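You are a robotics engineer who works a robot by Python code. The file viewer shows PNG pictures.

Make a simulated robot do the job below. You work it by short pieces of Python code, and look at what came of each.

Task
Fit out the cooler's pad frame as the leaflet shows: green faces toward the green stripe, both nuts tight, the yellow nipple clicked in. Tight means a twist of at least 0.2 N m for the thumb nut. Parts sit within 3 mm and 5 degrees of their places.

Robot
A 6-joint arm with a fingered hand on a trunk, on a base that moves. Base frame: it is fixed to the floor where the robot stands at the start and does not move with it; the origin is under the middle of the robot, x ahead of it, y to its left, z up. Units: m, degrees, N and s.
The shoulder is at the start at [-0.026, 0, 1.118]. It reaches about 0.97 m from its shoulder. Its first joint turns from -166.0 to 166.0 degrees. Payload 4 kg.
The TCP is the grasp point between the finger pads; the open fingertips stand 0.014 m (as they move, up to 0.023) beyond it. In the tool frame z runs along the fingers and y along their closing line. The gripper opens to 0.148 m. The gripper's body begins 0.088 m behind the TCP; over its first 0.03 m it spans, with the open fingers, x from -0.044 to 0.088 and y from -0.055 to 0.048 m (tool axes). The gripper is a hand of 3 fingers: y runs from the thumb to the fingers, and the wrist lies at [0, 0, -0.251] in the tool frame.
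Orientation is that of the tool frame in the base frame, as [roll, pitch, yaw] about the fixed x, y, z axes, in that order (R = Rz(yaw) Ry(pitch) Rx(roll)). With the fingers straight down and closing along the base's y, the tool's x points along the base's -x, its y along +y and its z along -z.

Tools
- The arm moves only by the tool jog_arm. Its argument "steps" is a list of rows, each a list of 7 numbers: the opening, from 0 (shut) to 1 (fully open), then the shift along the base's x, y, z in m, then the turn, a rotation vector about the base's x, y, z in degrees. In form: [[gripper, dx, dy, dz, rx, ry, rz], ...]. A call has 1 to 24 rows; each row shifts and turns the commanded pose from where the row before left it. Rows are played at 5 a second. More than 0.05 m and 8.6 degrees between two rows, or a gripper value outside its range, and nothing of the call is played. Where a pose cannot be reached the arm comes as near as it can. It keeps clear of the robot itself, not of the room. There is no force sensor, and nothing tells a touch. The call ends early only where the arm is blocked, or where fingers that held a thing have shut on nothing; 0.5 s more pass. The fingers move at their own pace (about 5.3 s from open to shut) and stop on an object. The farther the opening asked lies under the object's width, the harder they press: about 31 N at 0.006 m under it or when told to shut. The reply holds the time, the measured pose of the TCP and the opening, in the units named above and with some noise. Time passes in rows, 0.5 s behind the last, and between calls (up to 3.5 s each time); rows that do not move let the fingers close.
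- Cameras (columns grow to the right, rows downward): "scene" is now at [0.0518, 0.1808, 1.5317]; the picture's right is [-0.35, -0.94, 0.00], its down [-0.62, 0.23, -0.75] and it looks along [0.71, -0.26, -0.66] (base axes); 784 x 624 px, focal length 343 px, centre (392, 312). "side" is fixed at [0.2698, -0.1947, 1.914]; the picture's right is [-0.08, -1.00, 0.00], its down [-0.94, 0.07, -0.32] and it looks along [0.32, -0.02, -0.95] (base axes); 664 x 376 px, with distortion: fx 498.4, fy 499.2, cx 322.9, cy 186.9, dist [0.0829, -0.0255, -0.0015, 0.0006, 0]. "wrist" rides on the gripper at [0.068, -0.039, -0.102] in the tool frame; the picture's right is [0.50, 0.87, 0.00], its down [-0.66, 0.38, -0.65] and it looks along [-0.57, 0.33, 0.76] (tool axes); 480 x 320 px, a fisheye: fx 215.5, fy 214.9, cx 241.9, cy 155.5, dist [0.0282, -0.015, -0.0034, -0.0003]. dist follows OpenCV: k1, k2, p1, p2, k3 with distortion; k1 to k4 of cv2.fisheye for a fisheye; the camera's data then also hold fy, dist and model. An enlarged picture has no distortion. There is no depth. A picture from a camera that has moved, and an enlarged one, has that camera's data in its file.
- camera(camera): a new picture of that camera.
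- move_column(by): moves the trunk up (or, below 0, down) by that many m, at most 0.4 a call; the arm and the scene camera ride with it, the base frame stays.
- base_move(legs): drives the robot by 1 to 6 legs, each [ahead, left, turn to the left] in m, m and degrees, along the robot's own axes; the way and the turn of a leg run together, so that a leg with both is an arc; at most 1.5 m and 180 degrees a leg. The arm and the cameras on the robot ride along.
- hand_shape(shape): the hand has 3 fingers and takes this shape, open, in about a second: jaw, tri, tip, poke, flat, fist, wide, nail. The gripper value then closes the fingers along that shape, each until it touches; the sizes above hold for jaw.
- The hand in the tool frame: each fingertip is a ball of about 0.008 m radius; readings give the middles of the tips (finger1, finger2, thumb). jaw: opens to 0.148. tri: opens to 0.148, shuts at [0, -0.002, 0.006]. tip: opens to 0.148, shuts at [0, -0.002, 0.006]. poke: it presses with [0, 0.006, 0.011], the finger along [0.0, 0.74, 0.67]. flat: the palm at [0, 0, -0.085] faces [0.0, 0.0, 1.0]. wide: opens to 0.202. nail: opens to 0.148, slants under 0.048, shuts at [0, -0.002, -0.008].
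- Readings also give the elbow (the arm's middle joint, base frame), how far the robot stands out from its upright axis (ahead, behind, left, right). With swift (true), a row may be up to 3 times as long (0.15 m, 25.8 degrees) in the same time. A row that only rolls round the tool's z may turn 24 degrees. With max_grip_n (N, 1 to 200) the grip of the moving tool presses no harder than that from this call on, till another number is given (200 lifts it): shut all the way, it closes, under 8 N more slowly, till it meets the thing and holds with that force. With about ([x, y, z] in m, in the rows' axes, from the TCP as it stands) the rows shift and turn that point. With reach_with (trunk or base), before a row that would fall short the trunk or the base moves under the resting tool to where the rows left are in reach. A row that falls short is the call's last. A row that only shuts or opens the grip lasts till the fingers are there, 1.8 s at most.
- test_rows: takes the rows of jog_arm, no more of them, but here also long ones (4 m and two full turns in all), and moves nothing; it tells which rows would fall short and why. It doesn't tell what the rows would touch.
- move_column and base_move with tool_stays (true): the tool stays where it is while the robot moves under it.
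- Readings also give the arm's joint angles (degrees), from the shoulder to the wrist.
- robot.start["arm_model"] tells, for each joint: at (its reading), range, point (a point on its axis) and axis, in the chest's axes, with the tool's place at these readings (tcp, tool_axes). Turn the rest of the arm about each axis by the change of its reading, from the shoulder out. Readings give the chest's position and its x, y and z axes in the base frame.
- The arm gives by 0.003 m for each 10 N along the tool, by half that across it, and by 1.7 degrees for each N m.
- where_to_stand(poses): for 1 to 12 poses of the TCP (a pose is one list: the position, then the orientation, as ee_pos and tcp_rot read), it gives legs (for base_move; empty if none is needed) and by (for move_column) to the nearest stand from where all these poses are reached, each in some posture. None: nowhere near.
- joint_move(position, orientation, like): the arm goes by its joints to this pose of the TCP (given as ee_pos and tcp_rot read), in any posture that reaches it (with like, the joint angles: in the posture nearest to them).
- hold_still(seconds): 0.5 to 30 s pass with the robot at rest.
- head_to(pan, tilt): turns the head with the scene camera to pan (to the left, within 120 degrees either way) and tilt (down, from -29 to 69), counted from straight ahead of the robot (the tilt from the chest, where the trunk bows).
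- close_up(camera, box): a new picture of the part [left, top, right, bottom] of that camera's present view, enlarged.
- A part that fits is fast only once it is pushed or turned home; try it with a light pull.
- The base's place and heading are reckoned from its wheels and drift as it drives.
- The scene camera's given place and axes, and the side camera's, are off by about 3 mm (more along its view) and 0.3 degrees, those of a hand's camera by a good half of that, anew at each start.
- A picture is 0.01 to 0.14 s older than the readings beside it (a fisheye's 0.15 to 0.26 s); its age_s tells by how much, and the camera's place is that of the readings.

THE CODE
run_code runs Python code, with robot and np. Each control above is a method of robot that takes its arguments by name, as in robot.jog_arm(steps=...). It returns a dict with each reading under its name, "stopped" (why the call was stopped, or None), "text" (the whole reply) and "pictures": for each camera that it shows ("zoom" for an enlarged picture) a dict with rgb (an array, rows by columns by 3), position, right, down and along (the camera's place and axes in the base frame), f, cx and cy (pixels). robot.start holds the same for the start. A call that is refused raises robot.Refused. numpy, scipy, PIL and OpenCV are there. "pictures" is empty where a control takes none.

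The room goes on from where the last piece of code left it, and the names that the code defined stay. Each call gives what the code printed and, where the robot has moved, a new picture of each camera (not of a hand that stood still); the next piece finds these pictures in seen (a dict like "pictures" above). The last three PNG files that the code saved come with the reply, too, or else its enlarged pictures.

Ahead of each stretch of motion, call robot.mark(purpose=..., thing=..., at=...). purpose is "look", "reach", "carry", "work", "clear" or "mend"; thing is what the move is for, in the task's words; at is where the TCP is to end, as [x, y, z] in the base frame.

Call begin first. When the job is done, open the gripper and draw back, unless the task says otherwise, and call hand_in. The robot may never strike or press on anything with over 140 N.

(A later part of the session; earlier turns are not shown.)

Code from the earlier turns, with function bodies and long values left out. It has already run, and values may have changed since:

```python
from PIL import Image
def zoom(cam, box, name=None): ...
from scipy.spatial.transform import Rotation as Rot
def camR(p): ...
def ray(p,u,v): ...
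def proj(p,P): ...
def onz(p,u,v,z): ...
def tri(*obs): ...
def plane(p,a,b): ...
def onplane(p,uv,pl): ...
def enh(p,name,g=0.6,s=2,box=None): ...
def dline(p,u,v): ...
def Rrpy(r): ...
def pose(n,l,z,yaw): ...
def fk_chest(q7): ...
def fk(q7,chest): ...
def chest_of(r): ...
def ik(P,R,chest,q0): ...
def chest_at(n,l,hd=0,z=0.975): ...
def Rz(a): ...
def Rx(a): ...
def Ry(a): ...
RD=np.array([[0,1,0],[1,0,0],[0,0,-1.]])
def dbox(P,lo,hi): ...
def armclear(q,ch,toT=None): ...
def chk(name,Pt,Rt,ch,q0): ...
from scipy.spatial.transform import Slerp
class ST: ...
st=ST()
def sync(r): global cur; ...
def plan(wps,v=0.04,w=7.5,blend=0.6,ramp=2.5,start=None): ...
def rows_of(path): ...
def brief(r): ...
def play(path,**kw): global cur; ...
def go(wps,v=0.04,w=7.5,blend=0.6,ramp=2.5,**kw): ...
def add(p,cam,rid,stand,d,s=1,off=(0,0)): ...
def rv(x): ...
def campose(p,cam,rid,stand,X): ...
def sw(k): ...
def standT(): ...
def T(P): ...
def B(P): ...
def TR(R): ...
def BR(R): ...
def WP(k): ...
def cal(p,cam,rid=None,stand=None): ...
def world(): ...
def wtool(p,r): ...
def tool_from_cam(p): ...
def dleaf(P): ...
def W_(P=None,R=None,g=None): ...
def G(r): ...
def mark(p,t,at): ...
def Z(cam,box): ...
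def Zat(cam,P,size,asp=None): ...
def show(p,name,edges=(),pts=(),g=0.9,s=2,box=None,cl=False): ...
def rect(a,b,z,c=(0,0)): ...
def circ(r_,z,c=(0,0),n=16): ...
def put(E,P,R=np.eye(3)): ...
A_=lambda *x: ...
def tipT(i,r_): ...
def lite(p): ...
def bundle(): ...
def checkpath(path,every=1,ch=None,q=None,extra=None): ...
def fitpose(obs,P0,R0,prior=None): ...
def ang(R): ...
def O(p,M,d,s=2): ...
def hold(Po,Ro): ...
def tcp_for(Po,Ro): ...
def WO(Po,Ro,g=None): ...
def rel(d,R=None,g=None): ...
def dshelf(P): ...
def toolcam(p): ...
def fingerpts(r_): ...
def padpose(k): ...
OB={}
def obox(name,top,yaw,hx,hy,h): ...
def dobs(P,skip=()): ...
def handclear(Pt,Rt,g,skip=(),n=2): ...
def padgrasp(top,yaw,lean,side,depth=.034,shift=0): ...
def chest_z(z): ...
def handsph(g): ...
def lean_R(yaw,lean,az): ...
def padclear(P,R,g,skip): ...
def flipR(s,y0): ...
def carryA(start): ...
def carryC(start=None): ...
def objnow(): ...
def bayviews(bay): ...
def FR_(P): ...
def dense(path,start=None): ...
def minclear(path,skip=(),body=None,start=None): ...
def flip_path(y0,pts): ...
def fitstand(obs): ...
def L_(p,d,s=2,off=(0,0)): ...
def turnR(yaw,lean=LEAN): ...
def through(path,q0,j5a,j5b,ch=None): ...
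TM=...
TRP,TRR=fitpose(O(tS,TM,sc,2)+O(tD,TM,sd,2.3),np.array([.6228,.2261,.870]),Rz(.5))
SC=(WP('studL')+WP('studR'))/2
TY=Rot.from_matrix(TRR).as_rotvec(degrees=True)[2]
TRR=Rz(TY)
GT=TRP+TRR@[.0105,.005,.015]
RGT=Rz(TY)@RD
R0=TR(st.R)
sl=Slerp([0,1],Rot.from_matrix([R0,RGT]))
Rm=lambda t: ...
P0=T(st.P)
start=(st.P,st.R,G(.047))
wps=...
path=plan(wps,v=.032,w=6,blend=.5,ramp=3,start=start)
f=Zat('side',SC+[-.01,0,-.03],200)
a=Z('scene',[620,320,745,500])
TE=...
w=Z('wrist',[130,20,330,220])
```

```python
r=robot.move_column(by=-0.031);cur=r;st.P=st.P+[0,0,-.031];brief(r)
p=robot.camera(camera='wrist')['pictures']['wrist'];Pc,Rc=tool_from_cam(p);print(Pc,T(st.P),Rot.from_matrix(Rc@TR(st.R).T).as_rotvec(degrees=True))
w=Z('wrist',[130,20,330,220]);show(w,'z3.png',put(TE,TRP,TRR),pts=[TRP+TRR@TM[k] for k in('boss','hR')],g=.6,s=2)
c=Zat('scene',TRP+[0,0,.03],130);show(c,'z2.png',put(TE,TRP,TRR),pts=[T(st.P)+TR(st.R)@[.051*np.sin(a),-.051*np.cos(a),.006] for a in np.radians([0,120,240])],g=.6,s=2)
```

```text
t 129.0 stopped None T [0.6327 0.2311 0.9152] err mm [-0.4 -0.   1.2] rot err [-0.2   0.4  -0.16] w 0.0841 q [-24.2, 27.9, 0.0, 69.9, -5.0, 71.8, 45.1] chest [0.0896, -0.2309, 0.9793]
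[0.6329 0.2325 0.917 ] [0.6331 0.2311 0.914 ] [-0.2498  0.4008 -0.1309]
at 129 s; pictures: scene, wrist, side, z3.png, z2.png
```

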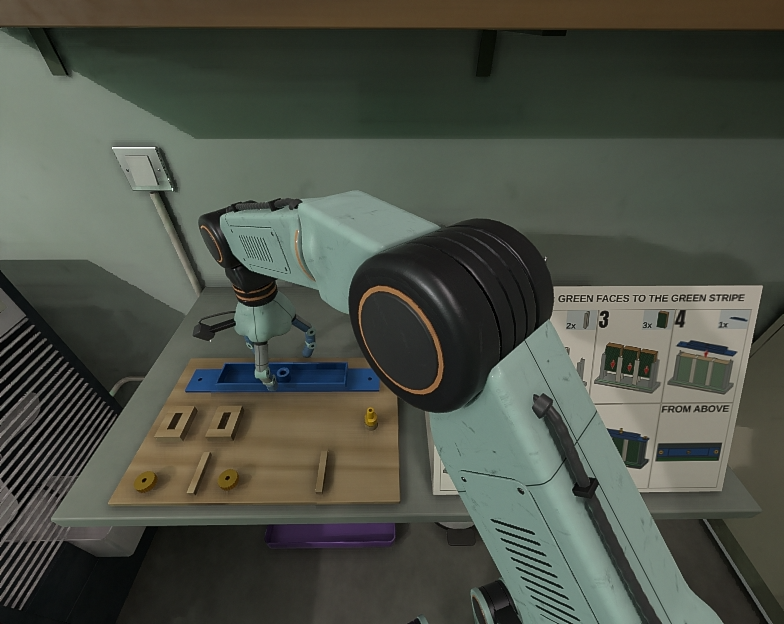

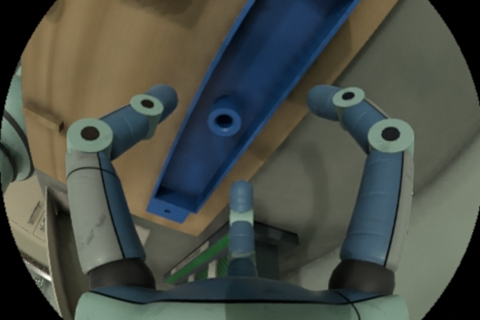

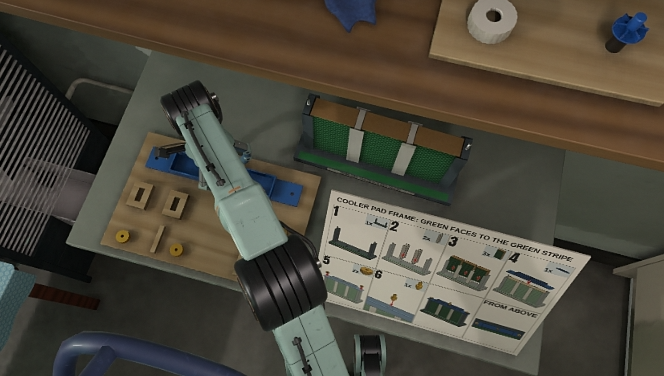

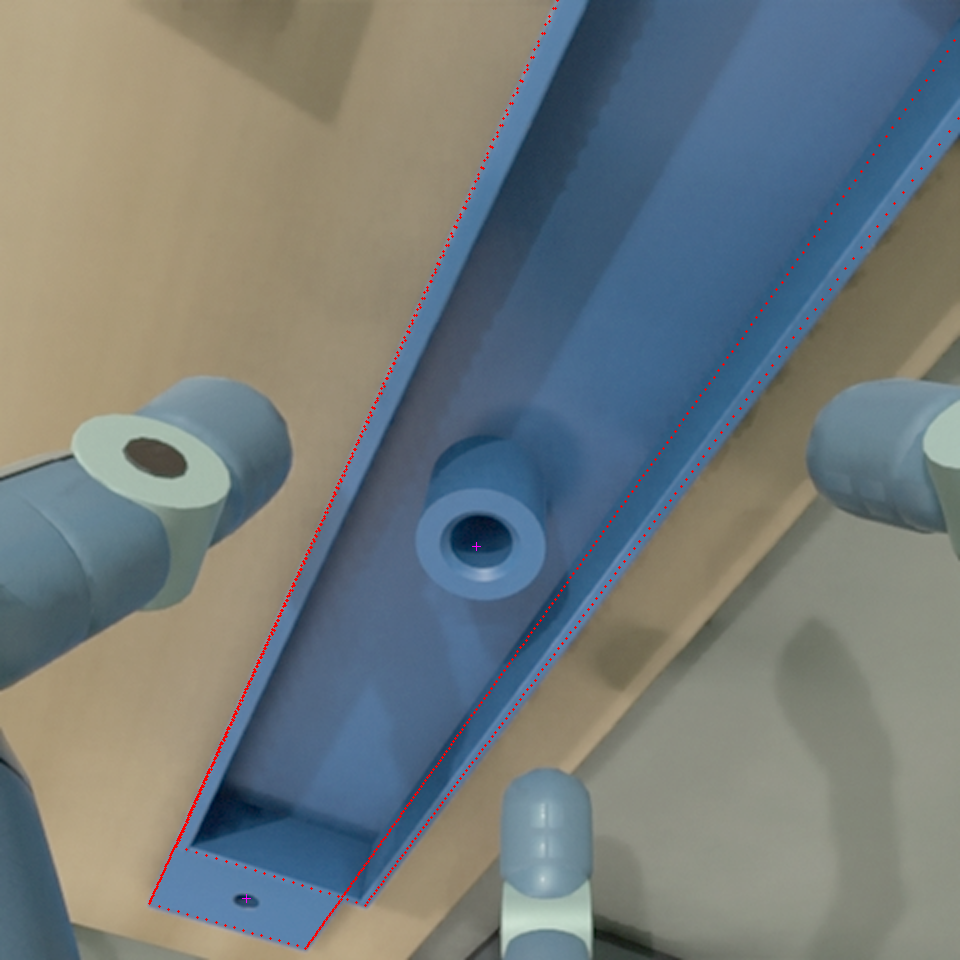

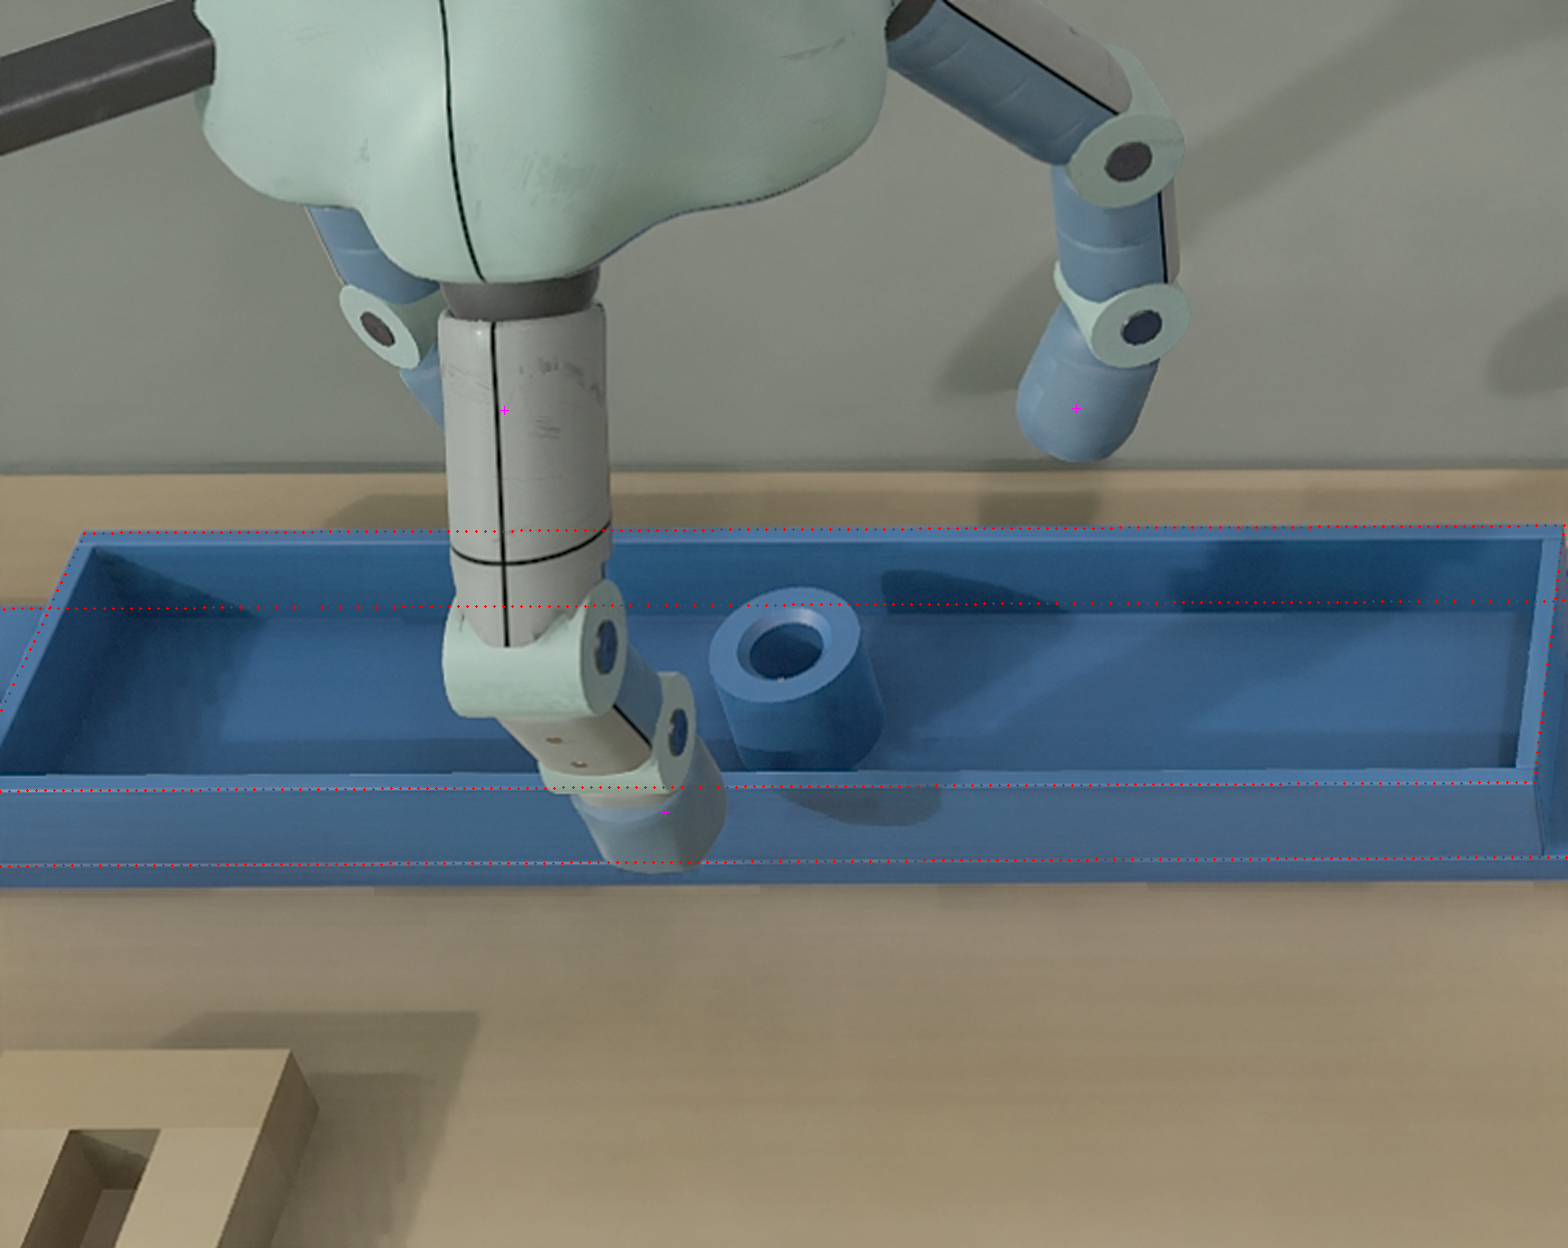

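```python
go([W_(GT+[0,0,-.0004],RGT,G(.048))],v=.01,ramp=1.5)
play([(st.P,st.R,G(.0392))]*2,max_grip_n=14)
print(np.array(cur['fingertips']) if not isinstance(cur['fingertips'],dict) else cur['fingertips'])
p=robot.camera(camera='wrist')['pictures']['wrist'];Pc,Rc=tool_from_cam(p);print(Pc,T(st.P),Rot.from_matrix(Rc@TR(st.R).T).as_rotvec(degrees=True))
w0=Z('wrist',[110,20,350,260]);show(w0,'z3.png',put(TE,TRP,TRR),pts=[TRP+TRR@TM[k] for k in('boss','hR')],g=.6,s=2)
c=Zat('scene',TRP+[0,0,.02],215);show(c,'z2.png',put(TE,TRP,TRR),pts=[T(st.P)+TR(st.R)@tipT(i,.042) for i in range(3)],g=.6,s=2,box=(0,150,784,450))
```

```text
t 130.2 stopped None T [0.6332 0.2305 0.8857] err mm [ 0.1 -0.6  1.1] rot err [-0.3   0.4  -0.16] w 0.08 q [-23.9, 29.2, 0.0, 72.7, -5.1, 67.8, 45.1] chest [0.0896, -0.2309, 0.9793]
t 131.7 stopped None T [0.6334 0.2306 0.886 ] err mm [ 0.3 -0.5  1.4] rot err [-0.2   0.4  -0.16] w 0.0605 q [-23.9, 29.2, 0.0, 72.7, -5.1, 67.8, 45.1] chest [0.0896, -0.2309, 0.9793]
[[ 0.0278  0.0188  0.0051]
 [-0.0262  0.0191  0.0057]
 [ 0.     -0.0418  0.0056]]
[0.6329 0.2316 0.8857] [0.6331 0.2311 0.8846] [-0.1926  0.4095 -0.0282]
at 132 s; pictures: scene, wrist, side, z3.png, z2.png
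```

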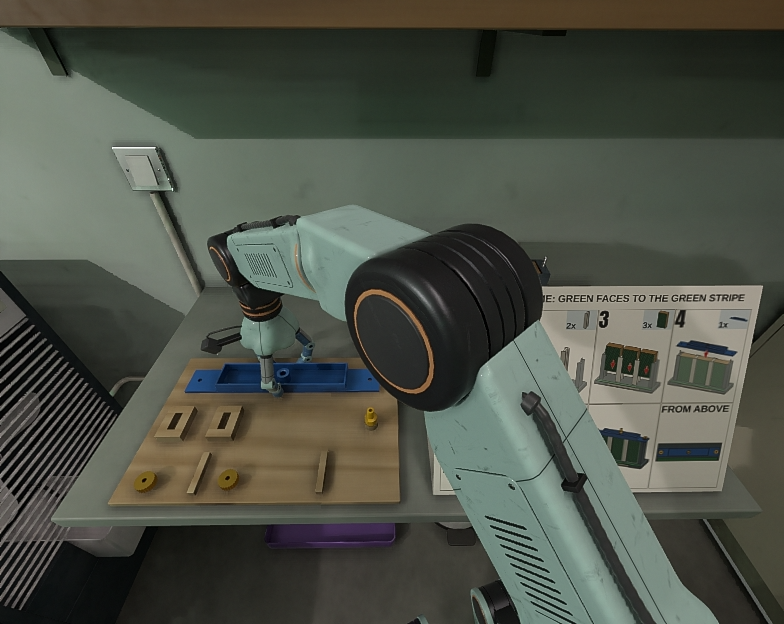

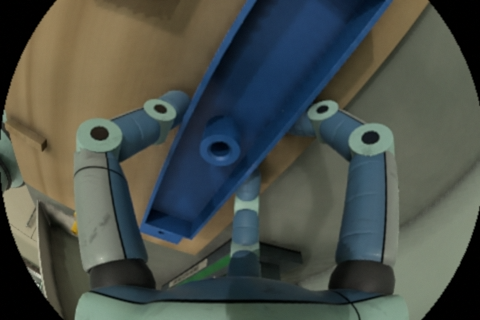

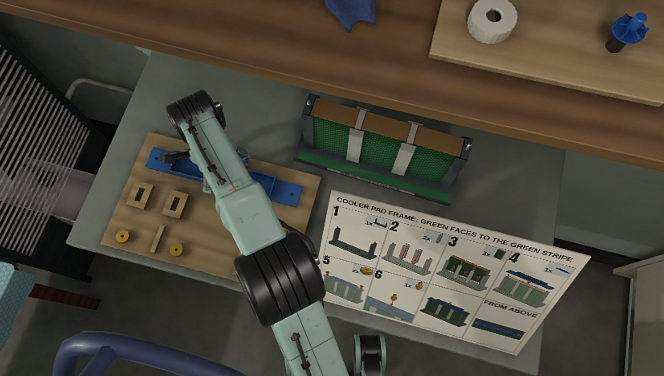

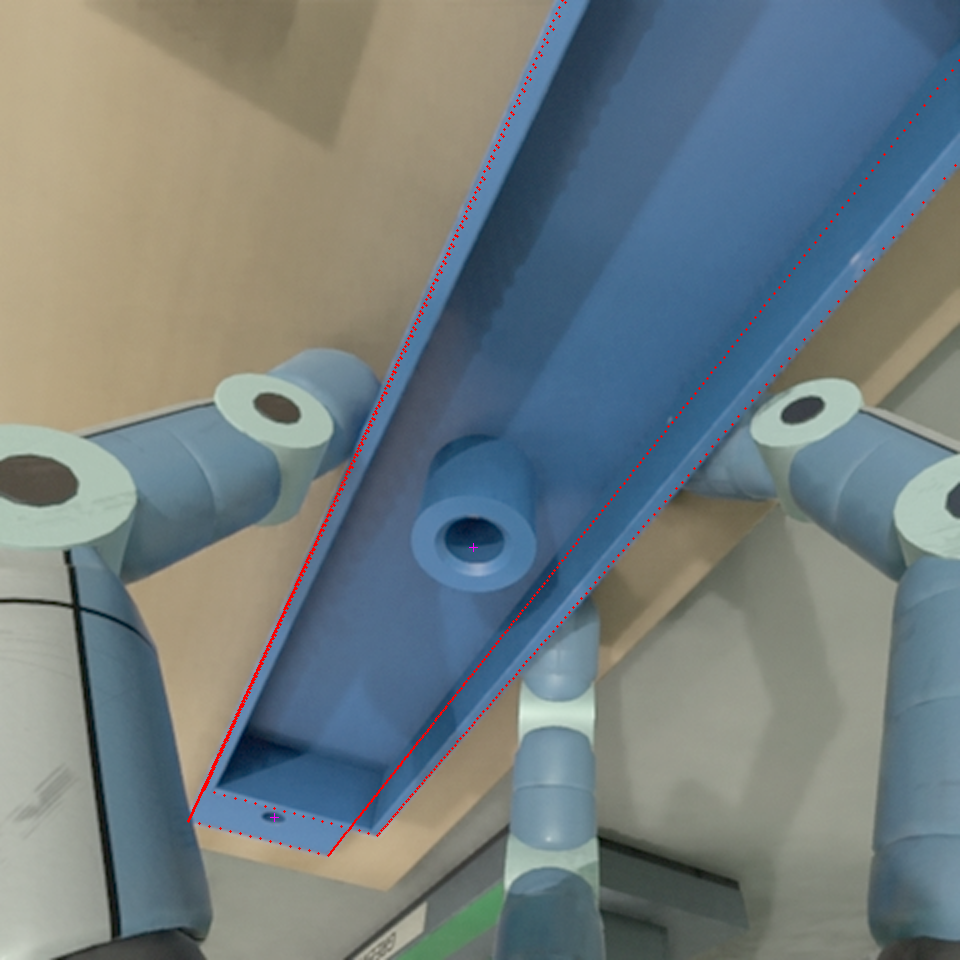

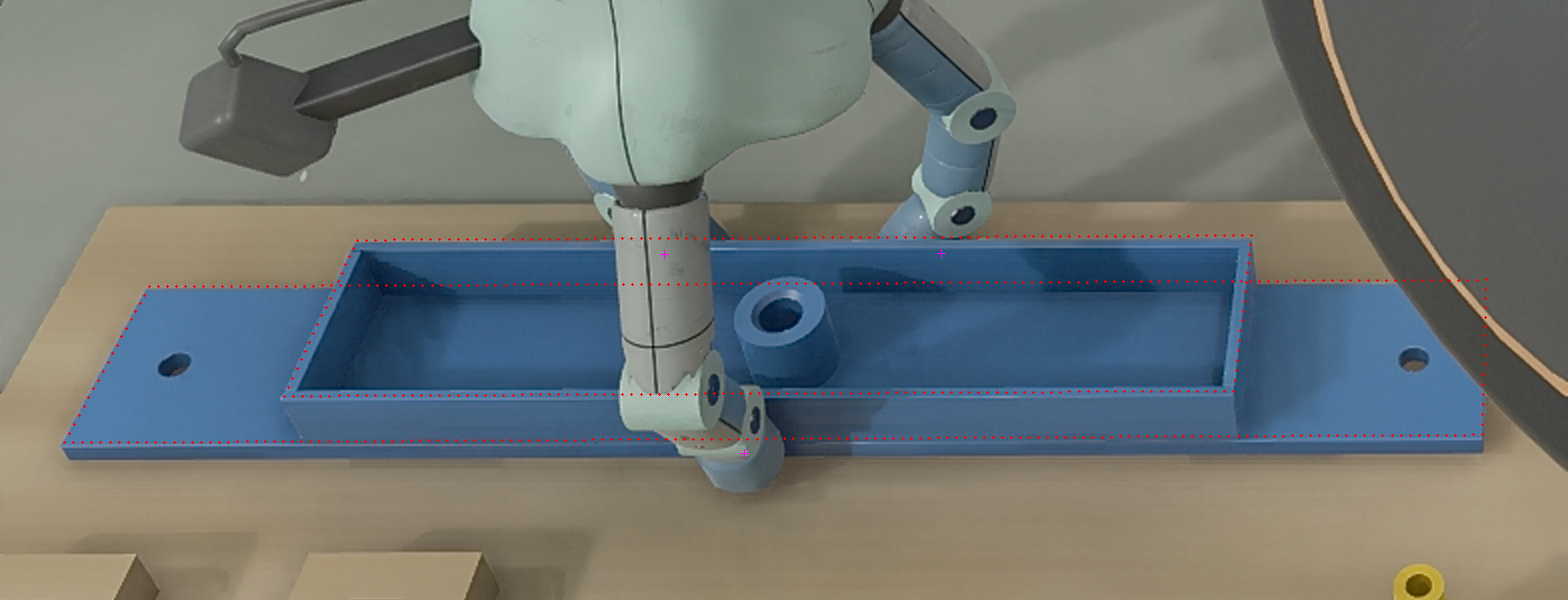

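```python
hold(TRP+[-.0008,.0004,0],TRR)
OB.pop('trough',None)
TRPTS=np.array([(x,y,z) for x in(-.0246,.0246) for y in np.linspace(-.1743,.1743,36) for z in(0,.005)]+[(x,y,0) for x in np.linspace(-.02,.02,5) for y in np.linspace(-.1743,.1743,71)]+[(x,y,.023) for x in(-.0246,.0246) for y in np.linspace(-.1145,.1145,12)])
SY=-1.74;RS=Rz(SY)
wps=[WO(TRP+[0,0,.05],TRR),WO([.655,.19,1.025],Rz(0)),WO([.70,.06,1.055],Rz(-1.2)),WO([.715,-.088,1.057],RS)]
path=plan(wps,v=.026,w=6,blend=1.0,ramp=4);print(len(path))
minclear(path,skip=('tray','table'),body=TRPTS);checkpath(path,every=2,extra=lambda P,R,g:handclear(P,R,g))
t=robot.test_rows(steps=rows_of(path));print(t['text'])
```

```text
22
min clear [((0.0136, 21), 'held-studL'), ((0.0137, 15), 'studL'), ((0.0139, 21), 'held-studR'), ((0.0165, 12), 'postL')]
0 [0.633 0.231 0.888] [-24.  29.  73.  -5.  67.  45.] ok [0.145, 0.152, 0.123] hand 0.22 tray/f00:4 table/f00:12
2 [0.634 0.23  0.913] [-24.  28.  71.  -5.  71.  45.] ok [0.133, 0.138, 0.129] hand 0.215 tray/f00:29 table/f00:37
4 [0.642 0.222 0.959] [-23.  26.  66.  -5.  77.  44.] ok [0.106, 0.105, 0.138] hand 0.202 tray/f00:75 table/f00:83
6 [0.656 0.206 1.004] [-22.  26.  59.  -4.  85.  42.] ok [0.074, 0.068, 0.144] hand 0.161 postL/f12:85 C/f12:100
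8 [0.67  0.18  1.038] [-19.  25.  54.  -4.  90.  39.] ok [0.049, 0.039, 0.146] hand 0.127 postL/f11:64 studL/f12:74
10 [0.686 0.137 1.053] [-14.  23.  55.  -3.  91.  34.] ok [0.034, 0.025, 0.145] hand 0.112 postL/f11:31 studL/f11:41
12 [0.702 0.09  1.063] [-8. 21. 57. -2. 91. 29.] ok [0.024, 0.015, 0.147] hand 0.102 postL/f10:17 C/f10:21
14 [0.713 0.041 1.069] [-3. 18. 59. -1. 91. 24.] ok [0.018, 0.009, 0.153] hand 0.096 studL/f00:17 postL/f00:17
16 [ 0.719 -0.009  1.071] [ 3. 16. 63.  1. 90. 19.] ok [0.016, 0.006, 0.158] hand 0.089 divL/f10:18 C/f00:21
18 [ 0.724 -0.056  1.071] [ 9. 15. 65.  2. 89. 13.] ok [0.014, 0.004, 0.16] hand 0.092 divL/f00:19 A/f10:22
20 [ 0.726 -0.081  1.072] [12. 14. 65.  2. 89. 10.] ok [0.008, 0.003, 0.161] hand 0.091 divL/f00:19 divR/f10:22
21 [ 0.726 -0.084  1.072] [12. 14. 65.  3. 89. 10.] ok [0.008, 0.003, 0.161] hand 0.09 divL/f00:19 divR/f10:21
every row is in reach
fingertips at the last pose, as now bent (base frame): [[0.682, -0.312, 1.067], [0.662, -0.361, 1.067], [0.616, -0.314, 1.067]]
at 132 s; pictures: scene, wrist, side
```

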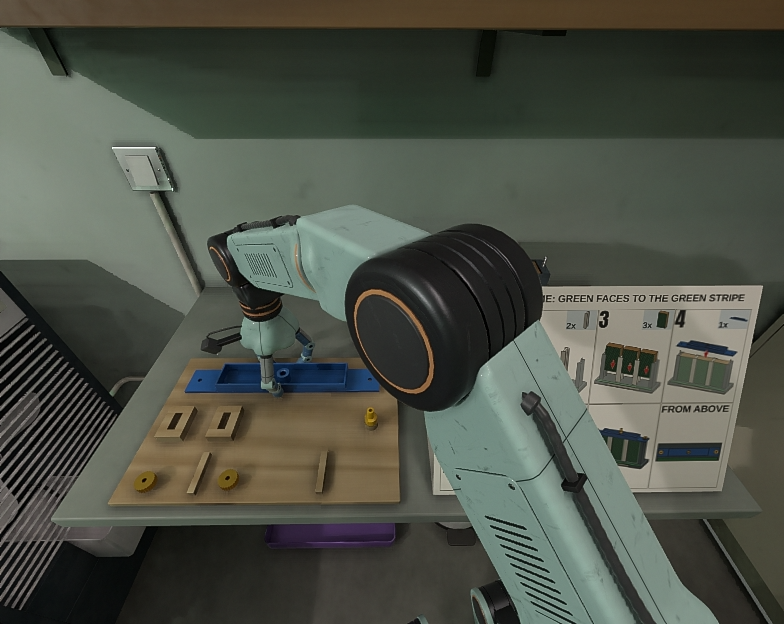

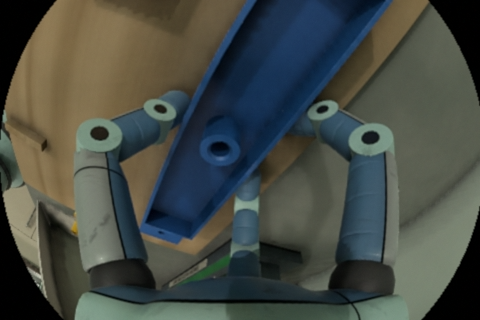

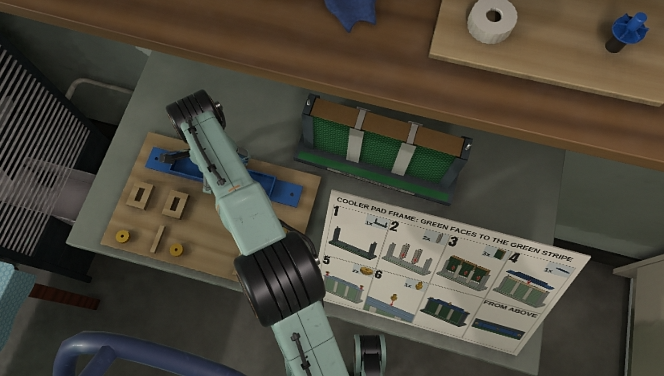

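```python
wps=[WO(TRP+[0,0,.05],TRR),WO([.655,.19,1.028],Rz(0)),WO([.697,.06,1.053],Rz(-1.2)),WO([.708,-.088,1.052],RS)]
path=plan(wps,v=.026,w=6,blend=1.0,ramp=4)
m=minclear(path,skip=('tray','table'),body=TRPTS);checkpath(path[-6:],every=2)
assert m>.009
mark('carry','blue trough',tcp_for(np.array([.756,-.0893,1.0385]),RS)[0])
play(path)
w1=Z('wrist',[110,20,350,260]);show(w1,'z3.png',put(TE,*objnow()),g=.6,s=2)
c=Zat('scene',objnow()[0]+[.02,0,.01],250);show(c,'z2.png',put(TE,*objnow()),pts=[WP('studL'),WP('studR')],g=.6,s=2,box=(0,200,784,420))
d=Zat('side',objnow()[0]+[.02,0,.01],210);show(d,'z1.png',put(TE,*objnow()),pts=[WP('studL'),WP('studR')],g=.6,s=2.3)
```

```text
min clear [((0.0138, 20), 'held-divL'), ((0.0138, 20), 'held-divR'), ((0.0138, 20), 'held-postL'), ((0.0138, 20), 'held-postR')]
0 [ 0.714 -0.009  1.067] [ 3. 15. 65.  1. 88. 19.] ok [0.017, 0.007, 0.157] hand 0.083 
2 [ 0.717 -0.056  1.067] [ 9. 13. 67.  2. 87. 13.] ok [0.015, 0.005, 0.159] hand 0.085 
4 [ 0.719 -0.081  1.067] [12. 13. 68.  2. 87. 10.] ok [0.011, 0.005, 0.16] hand 0.083 
5 [ 0.719 -0.084  1.067] [12. 13. 68.  3. 87. 10.] ok [0.011, 0.005, 0.16] hand 0.083 
t 136.6 stopped None T [ 0.7218 -0.0839  1.0664] err mm [ 2.3 -0.2 -0.2] rot err [-0.09  0.3   0.21] w 0.0642 q [12.4, 13.6, 0.0, 67.3, 2.5, 87.8, 9.4] chest [0.0897, -0.2309, 0.9793]
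at 137 s; pictures: scene, wrist, side, z3.png, z2.png, z1.png
```

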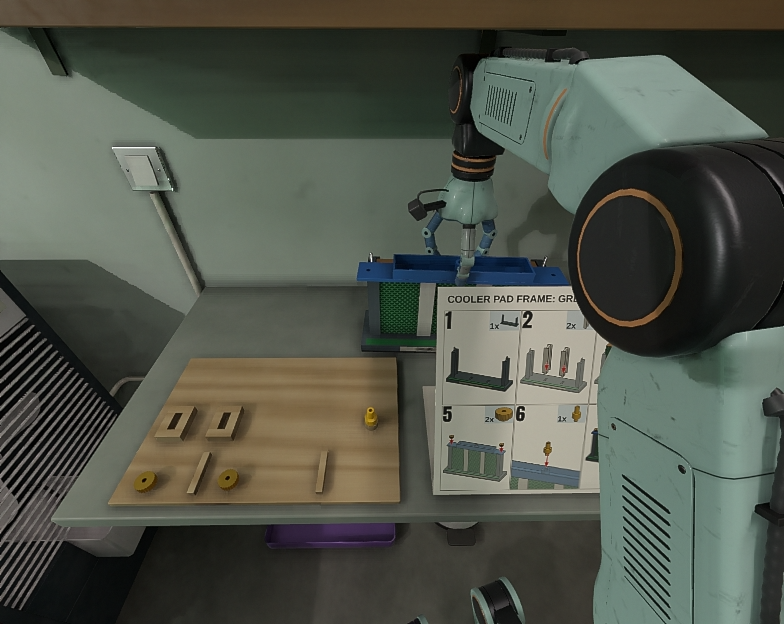

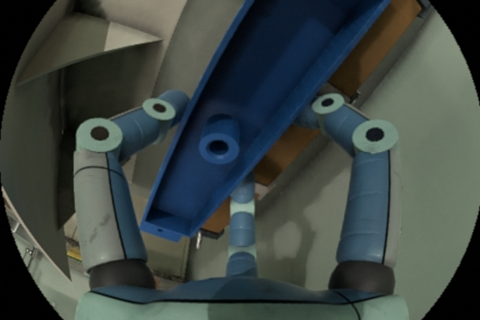

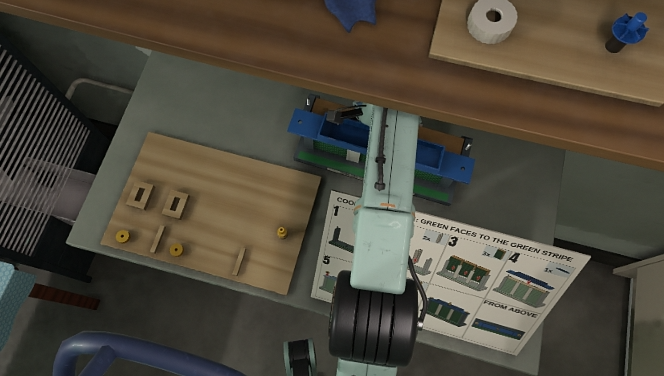

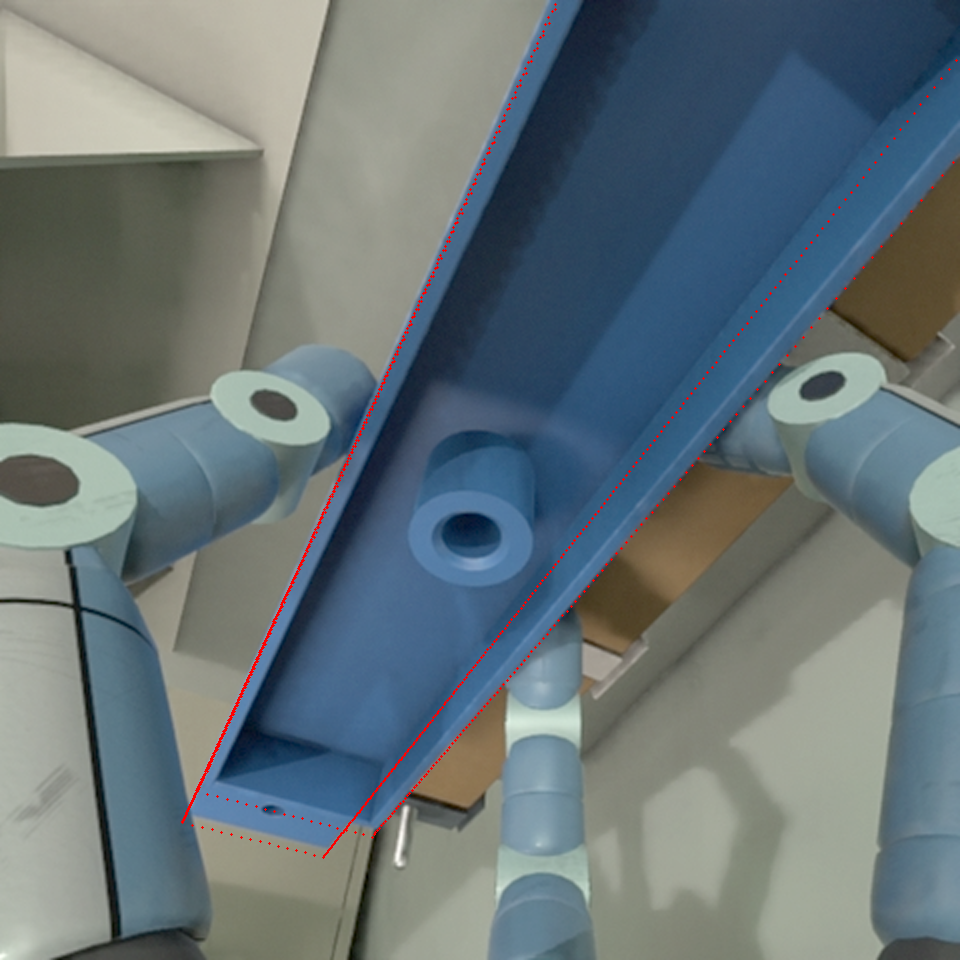

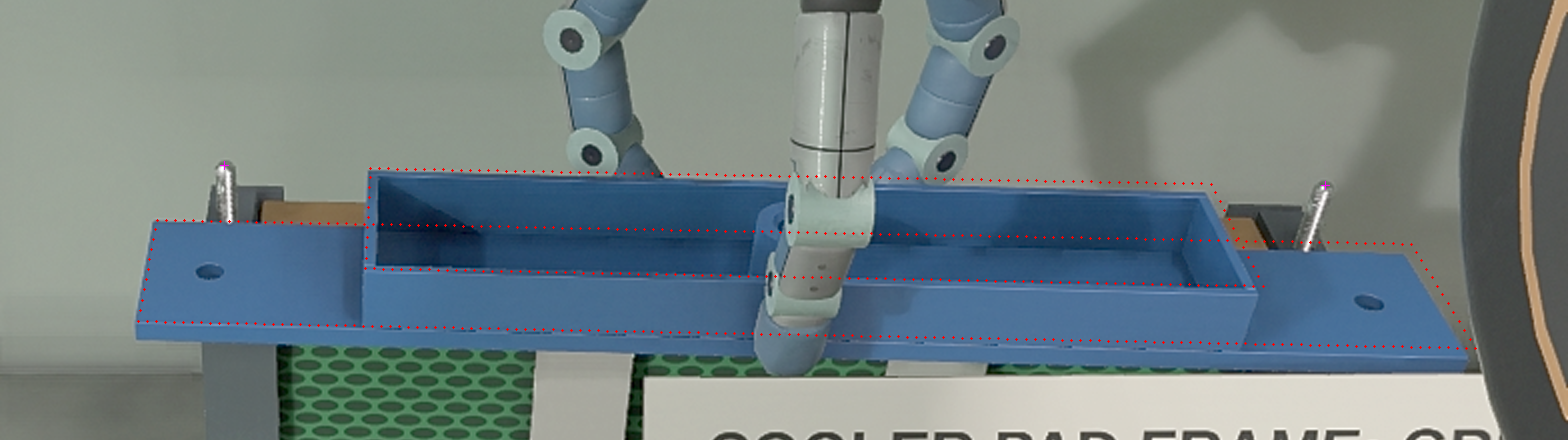

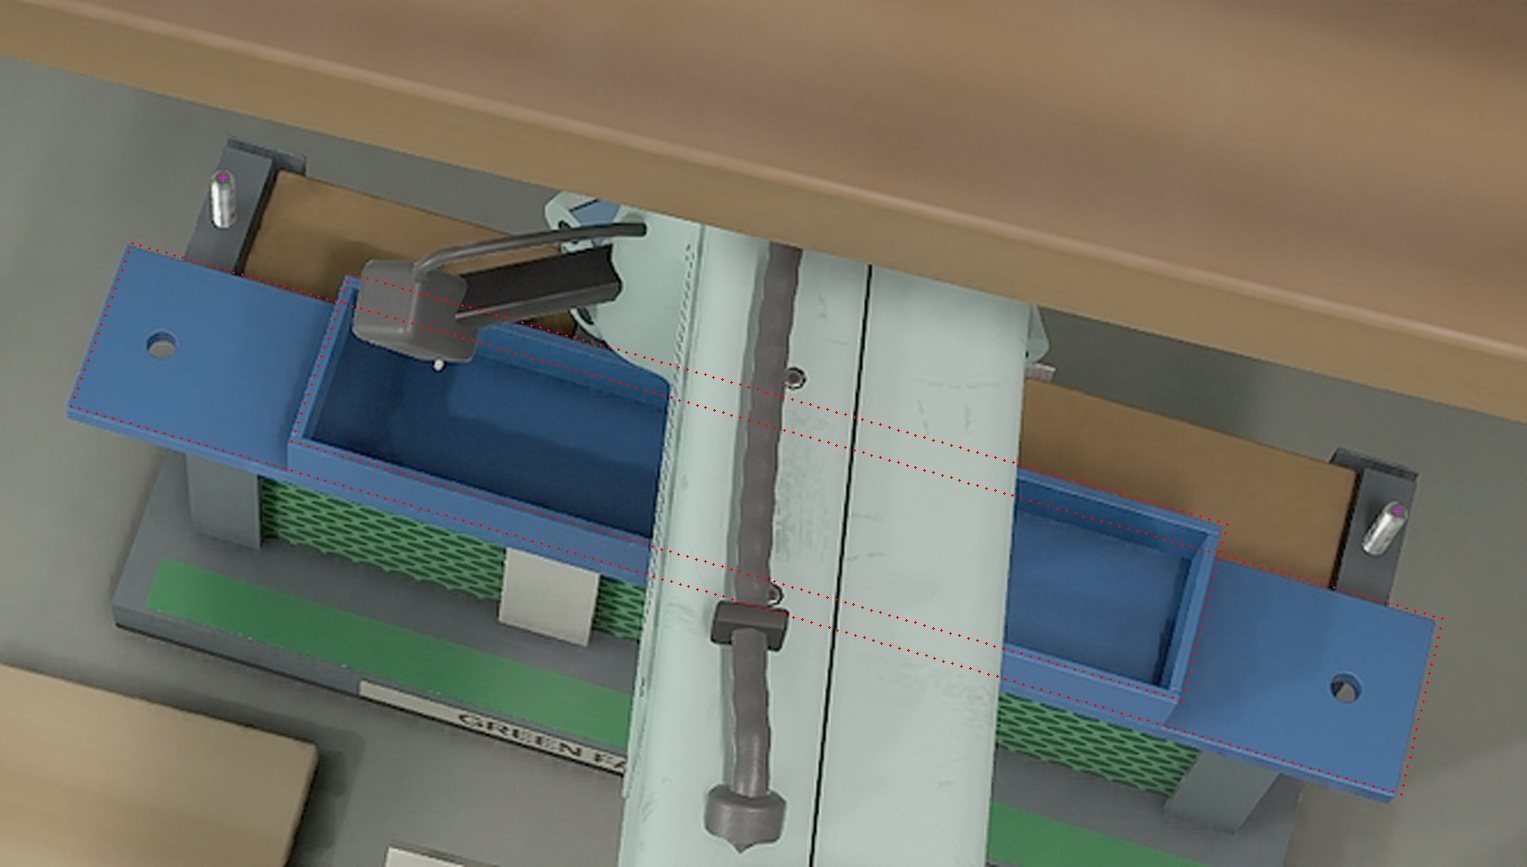

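```python
def tile(ps,name,s=1,g=.6,cols=2,pts=(),edges=()):
    ims=[]
    for p in ps:
        show(p,'/tmp/_t.bmp',edges,pts,g=g,s=s);ims.append(np.array(Image.open('/tmp/_t.bmp')))
    W=max(i.shape[1] for i in ims);offs=[];rows=[];y=0
    for k in range(0,len(ims),cols):
        H=max(i.shape[0] for i in ims[k:k+cols]);row=np.zeros((H,W*cols,3),np.uint8)
        for j,i in enumerate(ims[k:k+cols]): row[:i.shape[0],j*W:j*W+i.shape[1]]=i;offs.append((j*W,y))
        rows.append(row);y+=H
    Image.fromarray(np.vstack(rows)).save(name)
    def at(u,v):
        k=max(i for i,(x,y) in enumerate(offs) if x<=u and y<=v);return ps[k],(u-offs[k][0]+.5)/s,(v-offs[k][1]+.5)/s
    return at
def ends(off=(0,0,0),a=60,b=64):
    return [Zat(c,WP(k)+off,z) for c,z in(('scene',a),('side',b)) for k in('studL','studR')]
E=tile(ends((-.03,0,-.003),60,76),'z1.png')
q,e=ik(st.P,st.R,chest_of(cur),cur['joint angles']);P,R,pts,axs=fk(q,chest_of(cur));Wc=pts[5];a5=axs[4];a6=axs[5];u=np.cross(a5,a6)
ring=[T(Wc+a6*e+0.037*(np.cos(t)*a5+np.sin(t)*u)) for e in(-.033,.033) for t in np.linspace(0,2*np.pi,24)]
w=Z('scene',[440,10,600,137]);show(w,'z2.png',pts=ring,g=.5,s=1.5)
```

```text
at 137 s; pictures: z1.png, z2.png
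```

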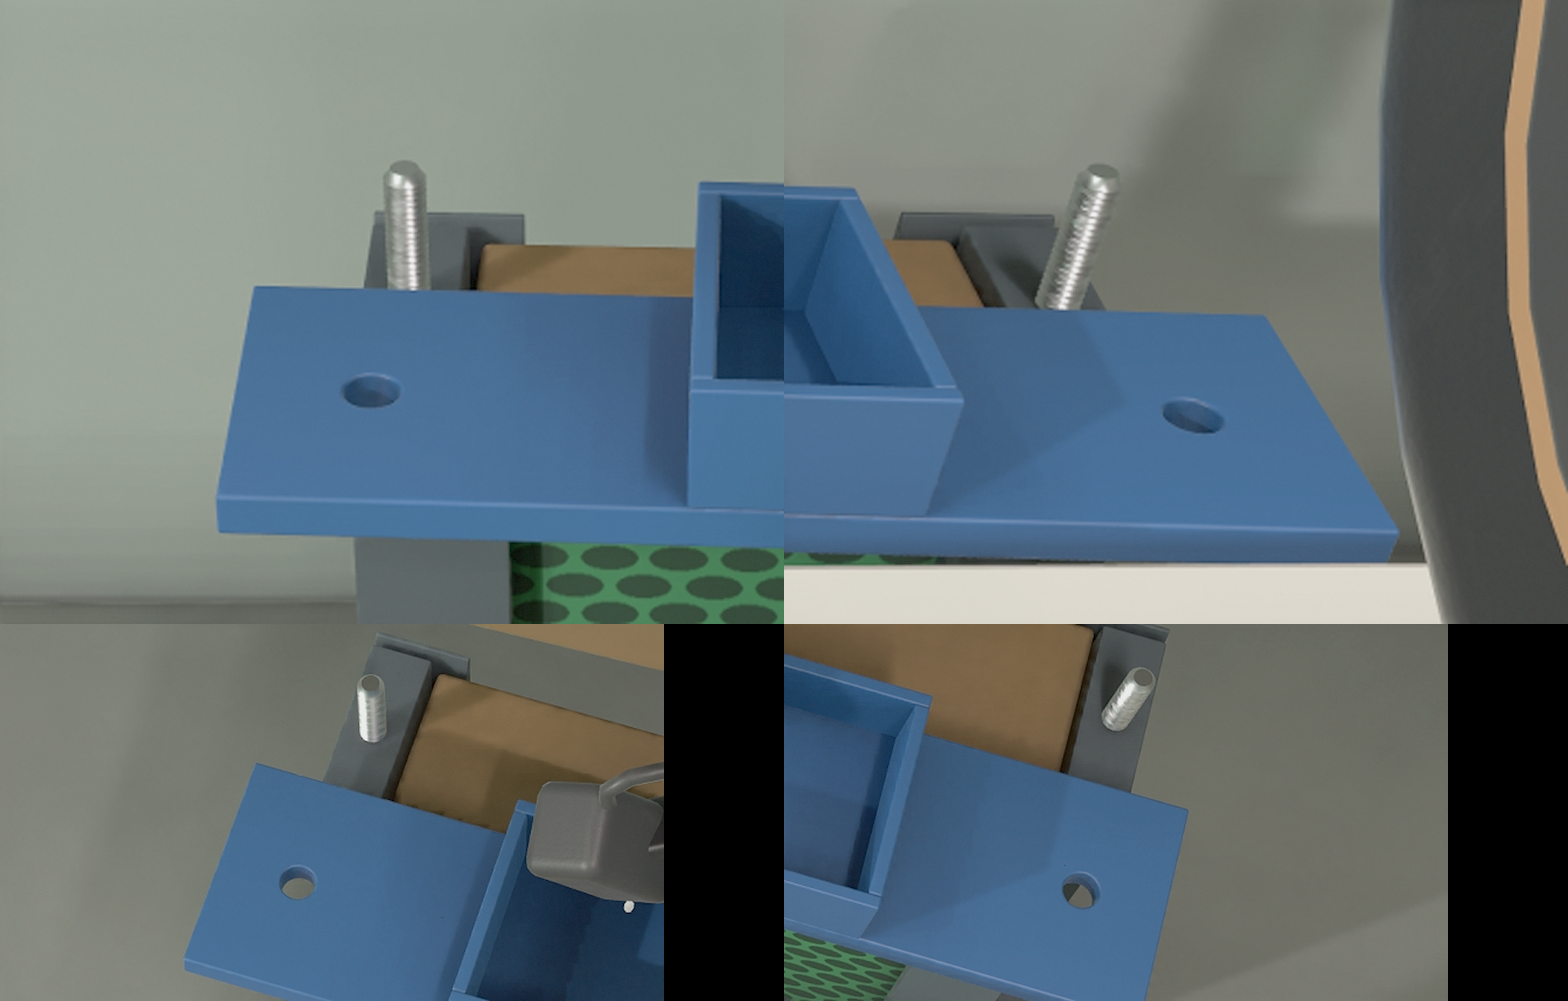

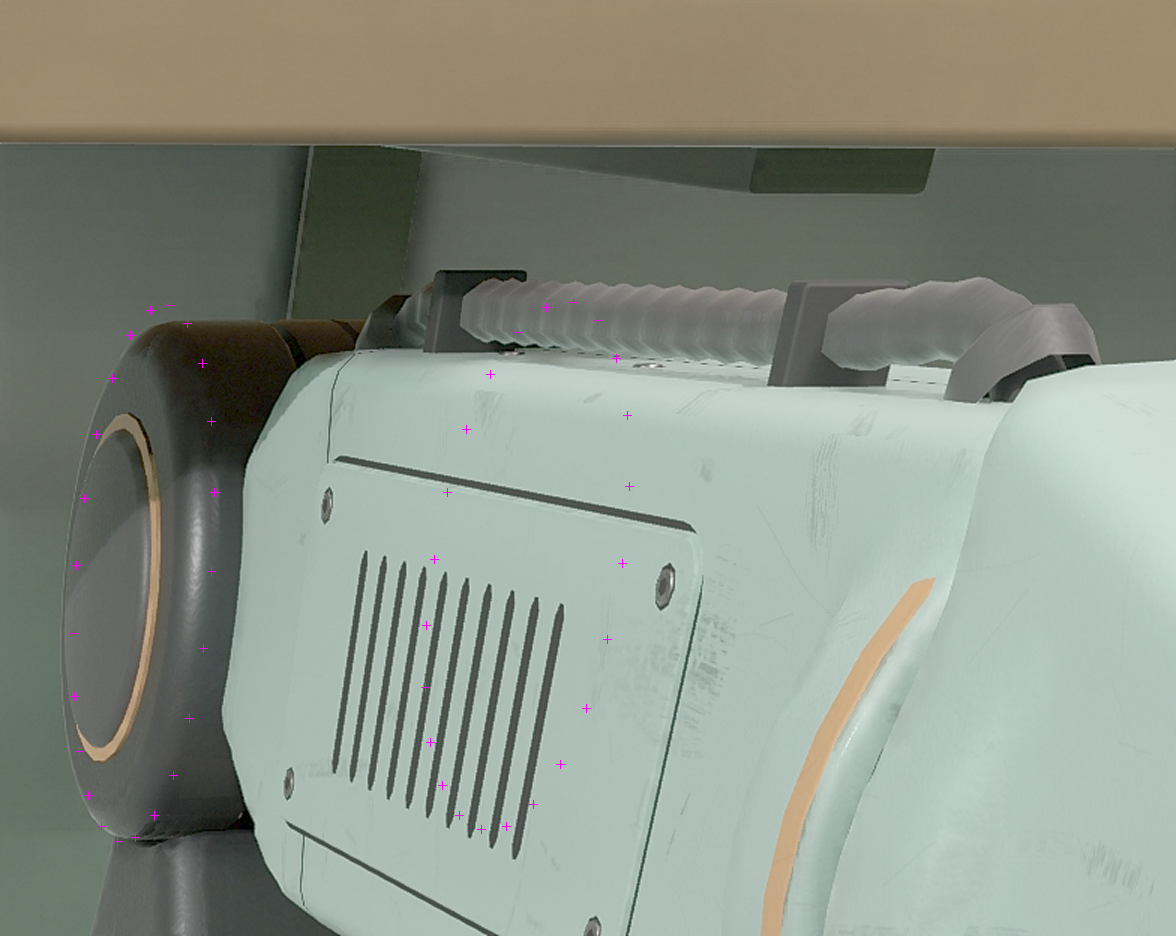

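```python
sL=tri(E(404,168),E(370.5,682));sR=tri(E(1101.5,172),E(1143,676));print(sL,sR,WP('studL'),WP('studR'))
hL=tri(E(371,390.5),E(297,882));hR=tri(E(1193.5,416),E(1081,890));print(hL,hR)
def OE(E,M,lst): return [(E(u,v)[0],M[k],E(u,v)[1]-.5,E(u,v)[2]-.5,1) for k,u,v in lst]
Po,Ro=fitpose(OE(E,TM,[('hL',371,390.5),('hL',297,882),('hR',1193.5,416),('hR',1081,890),('pFL',254,286),('pNL',217,495),('pFL',256,763),('pNL',184,958),('pFR',1267,316),('pNR',1398,530),('pFR',1188,809),('wFL',699,181),('wNL',691,390),('wFR',856,188),('wNR',964,399),('wFR',932,695),('wNR',878,906)]),*objnow())
print(Po,objnow()[0],Rot.from_matrix(Ro@RS.T).as_rotvec(degrees=True))
print(cur['fingertips'])
```

```text
(array([0.7607, 0.0672, 1.0615]), [0.1, 0.1]) (array([ 0.7517, -0.246 ,  1.0611]), [0.2, 0.2]) [0.7607 0.0674 1.0611] [ 0.7512 -0.2459  1.061 ]
(array([0.7118, 0.0694, 1.0574]), [0.1, 0.1]) (array([ 0.7039, -0.2438,  1.0537]), [0.2, 0.2])
res mm [0.2 0.1 0.1 0.4 0.1 0.  0.1 0.1 0.5 0.1 0.3 0.1 0.2 0.4 0.3 0.3 0.4]
[ 0.7079 -0.0872  1.0505] [ 0.708 -0.088  1.052] [0.6659 0.1703 0.2959]
[[0.032, 0.0187, 0.005], [-0.0318, 0.0189, 0.005], [0.0, -0.0418, 0.0056]]
at 137 s; pictures: none, as the robot has not moved
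```

```python
hold(Po,Ro)
SL,SR=sL[0],sR[0];SC=(SL+SR)/2;SY=np.degrees(np.arctan2(-(SL-SR)[0],(SL-SR)[1]));RS=Rz(SY);print(SC,SY)
Rh=Rx(-.15)@RS
path=plan([WO([.722,-.088,1.064],Rh),WO([SC[0],SC[1],1.0638],Rh)],v=.009,w=2,blend=.4,ramp=2)
minclear(path,skip=('tray','table'),body=TRPTS);checkpath(path,every=1)
play(path)
E=tile(ends((-.005,0,.003),60,70),'z1.png')
w=Z('scene',[440,10,600,137]);show(w,'z2.png',g=.5,s=1)
```

```text
[ 0.7562 -0.0894  1.0613] -1.6417189042584406
min clear [((0.0022, 5), 'held-studL'), ((0.003, 3), 'held-studR'), ((0.0108, 0), 'held-postR'), ((0.0119, 0), 'held-divR')]
0 [ 0.721 -0.084  1.068] [12. 13. 68.  2. 87. 10.] ok [0.01, 0.004, 0.16] hand 0.085 
1 [ 0.726 -0.084  1.073] [12. 14. 65.  2. 89. 10.] ok [0.006, 0.002, 0.162] hand 0.089 
2 [ 0.733 -0.084  1.078] [12. 16. 62.  2. 90. 10.] ok [0.002, -0.001, 0.163] hand 0.084 
3 [ 0.741 -0.085  1.08 ] [12. 17. 59.  2. 92. 10.] ok [0.001, -0.001, 0.161] hand 0.082 
4 [ 0.75  -0.085  1.08 ] [13. 19. 56.  2. 93. 10.] ok [0.001, 0.001, 0.157] hand 0.082 
5 [ 0.759 -0.085  1.08 ] [13. 21. 53.  2. 94. 10.] ok [0.001, 0.002, 0.152] hand 0.082 
6 [ 0.766 -0.086  1.08 ] [13. 23. 51.  2. 95. 10.] ok [0.001, 0.003, 0.148] hand 0.082 
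7 [ 0.768 -0.086  1.08 ] [13. 23. 50.  2. 96. 10.] ok [0.001, 0.004, 0.146] hand 0.082 
t 138.7 stopped None T [ 0.7678 -0.0872  1.0811] err mm [ 0.1 -1.4  1.2] rot err [-0.08  0.3  -0.1 ] w 0.0628 q [13.1, 23.8, 0.0, 48.5, 1.8, 96.4, 9.6] chest [0.0897, -0.2309, 0.9793]
at 139 s; pictures: scene, wrist, side, z1.png, z2.png
```

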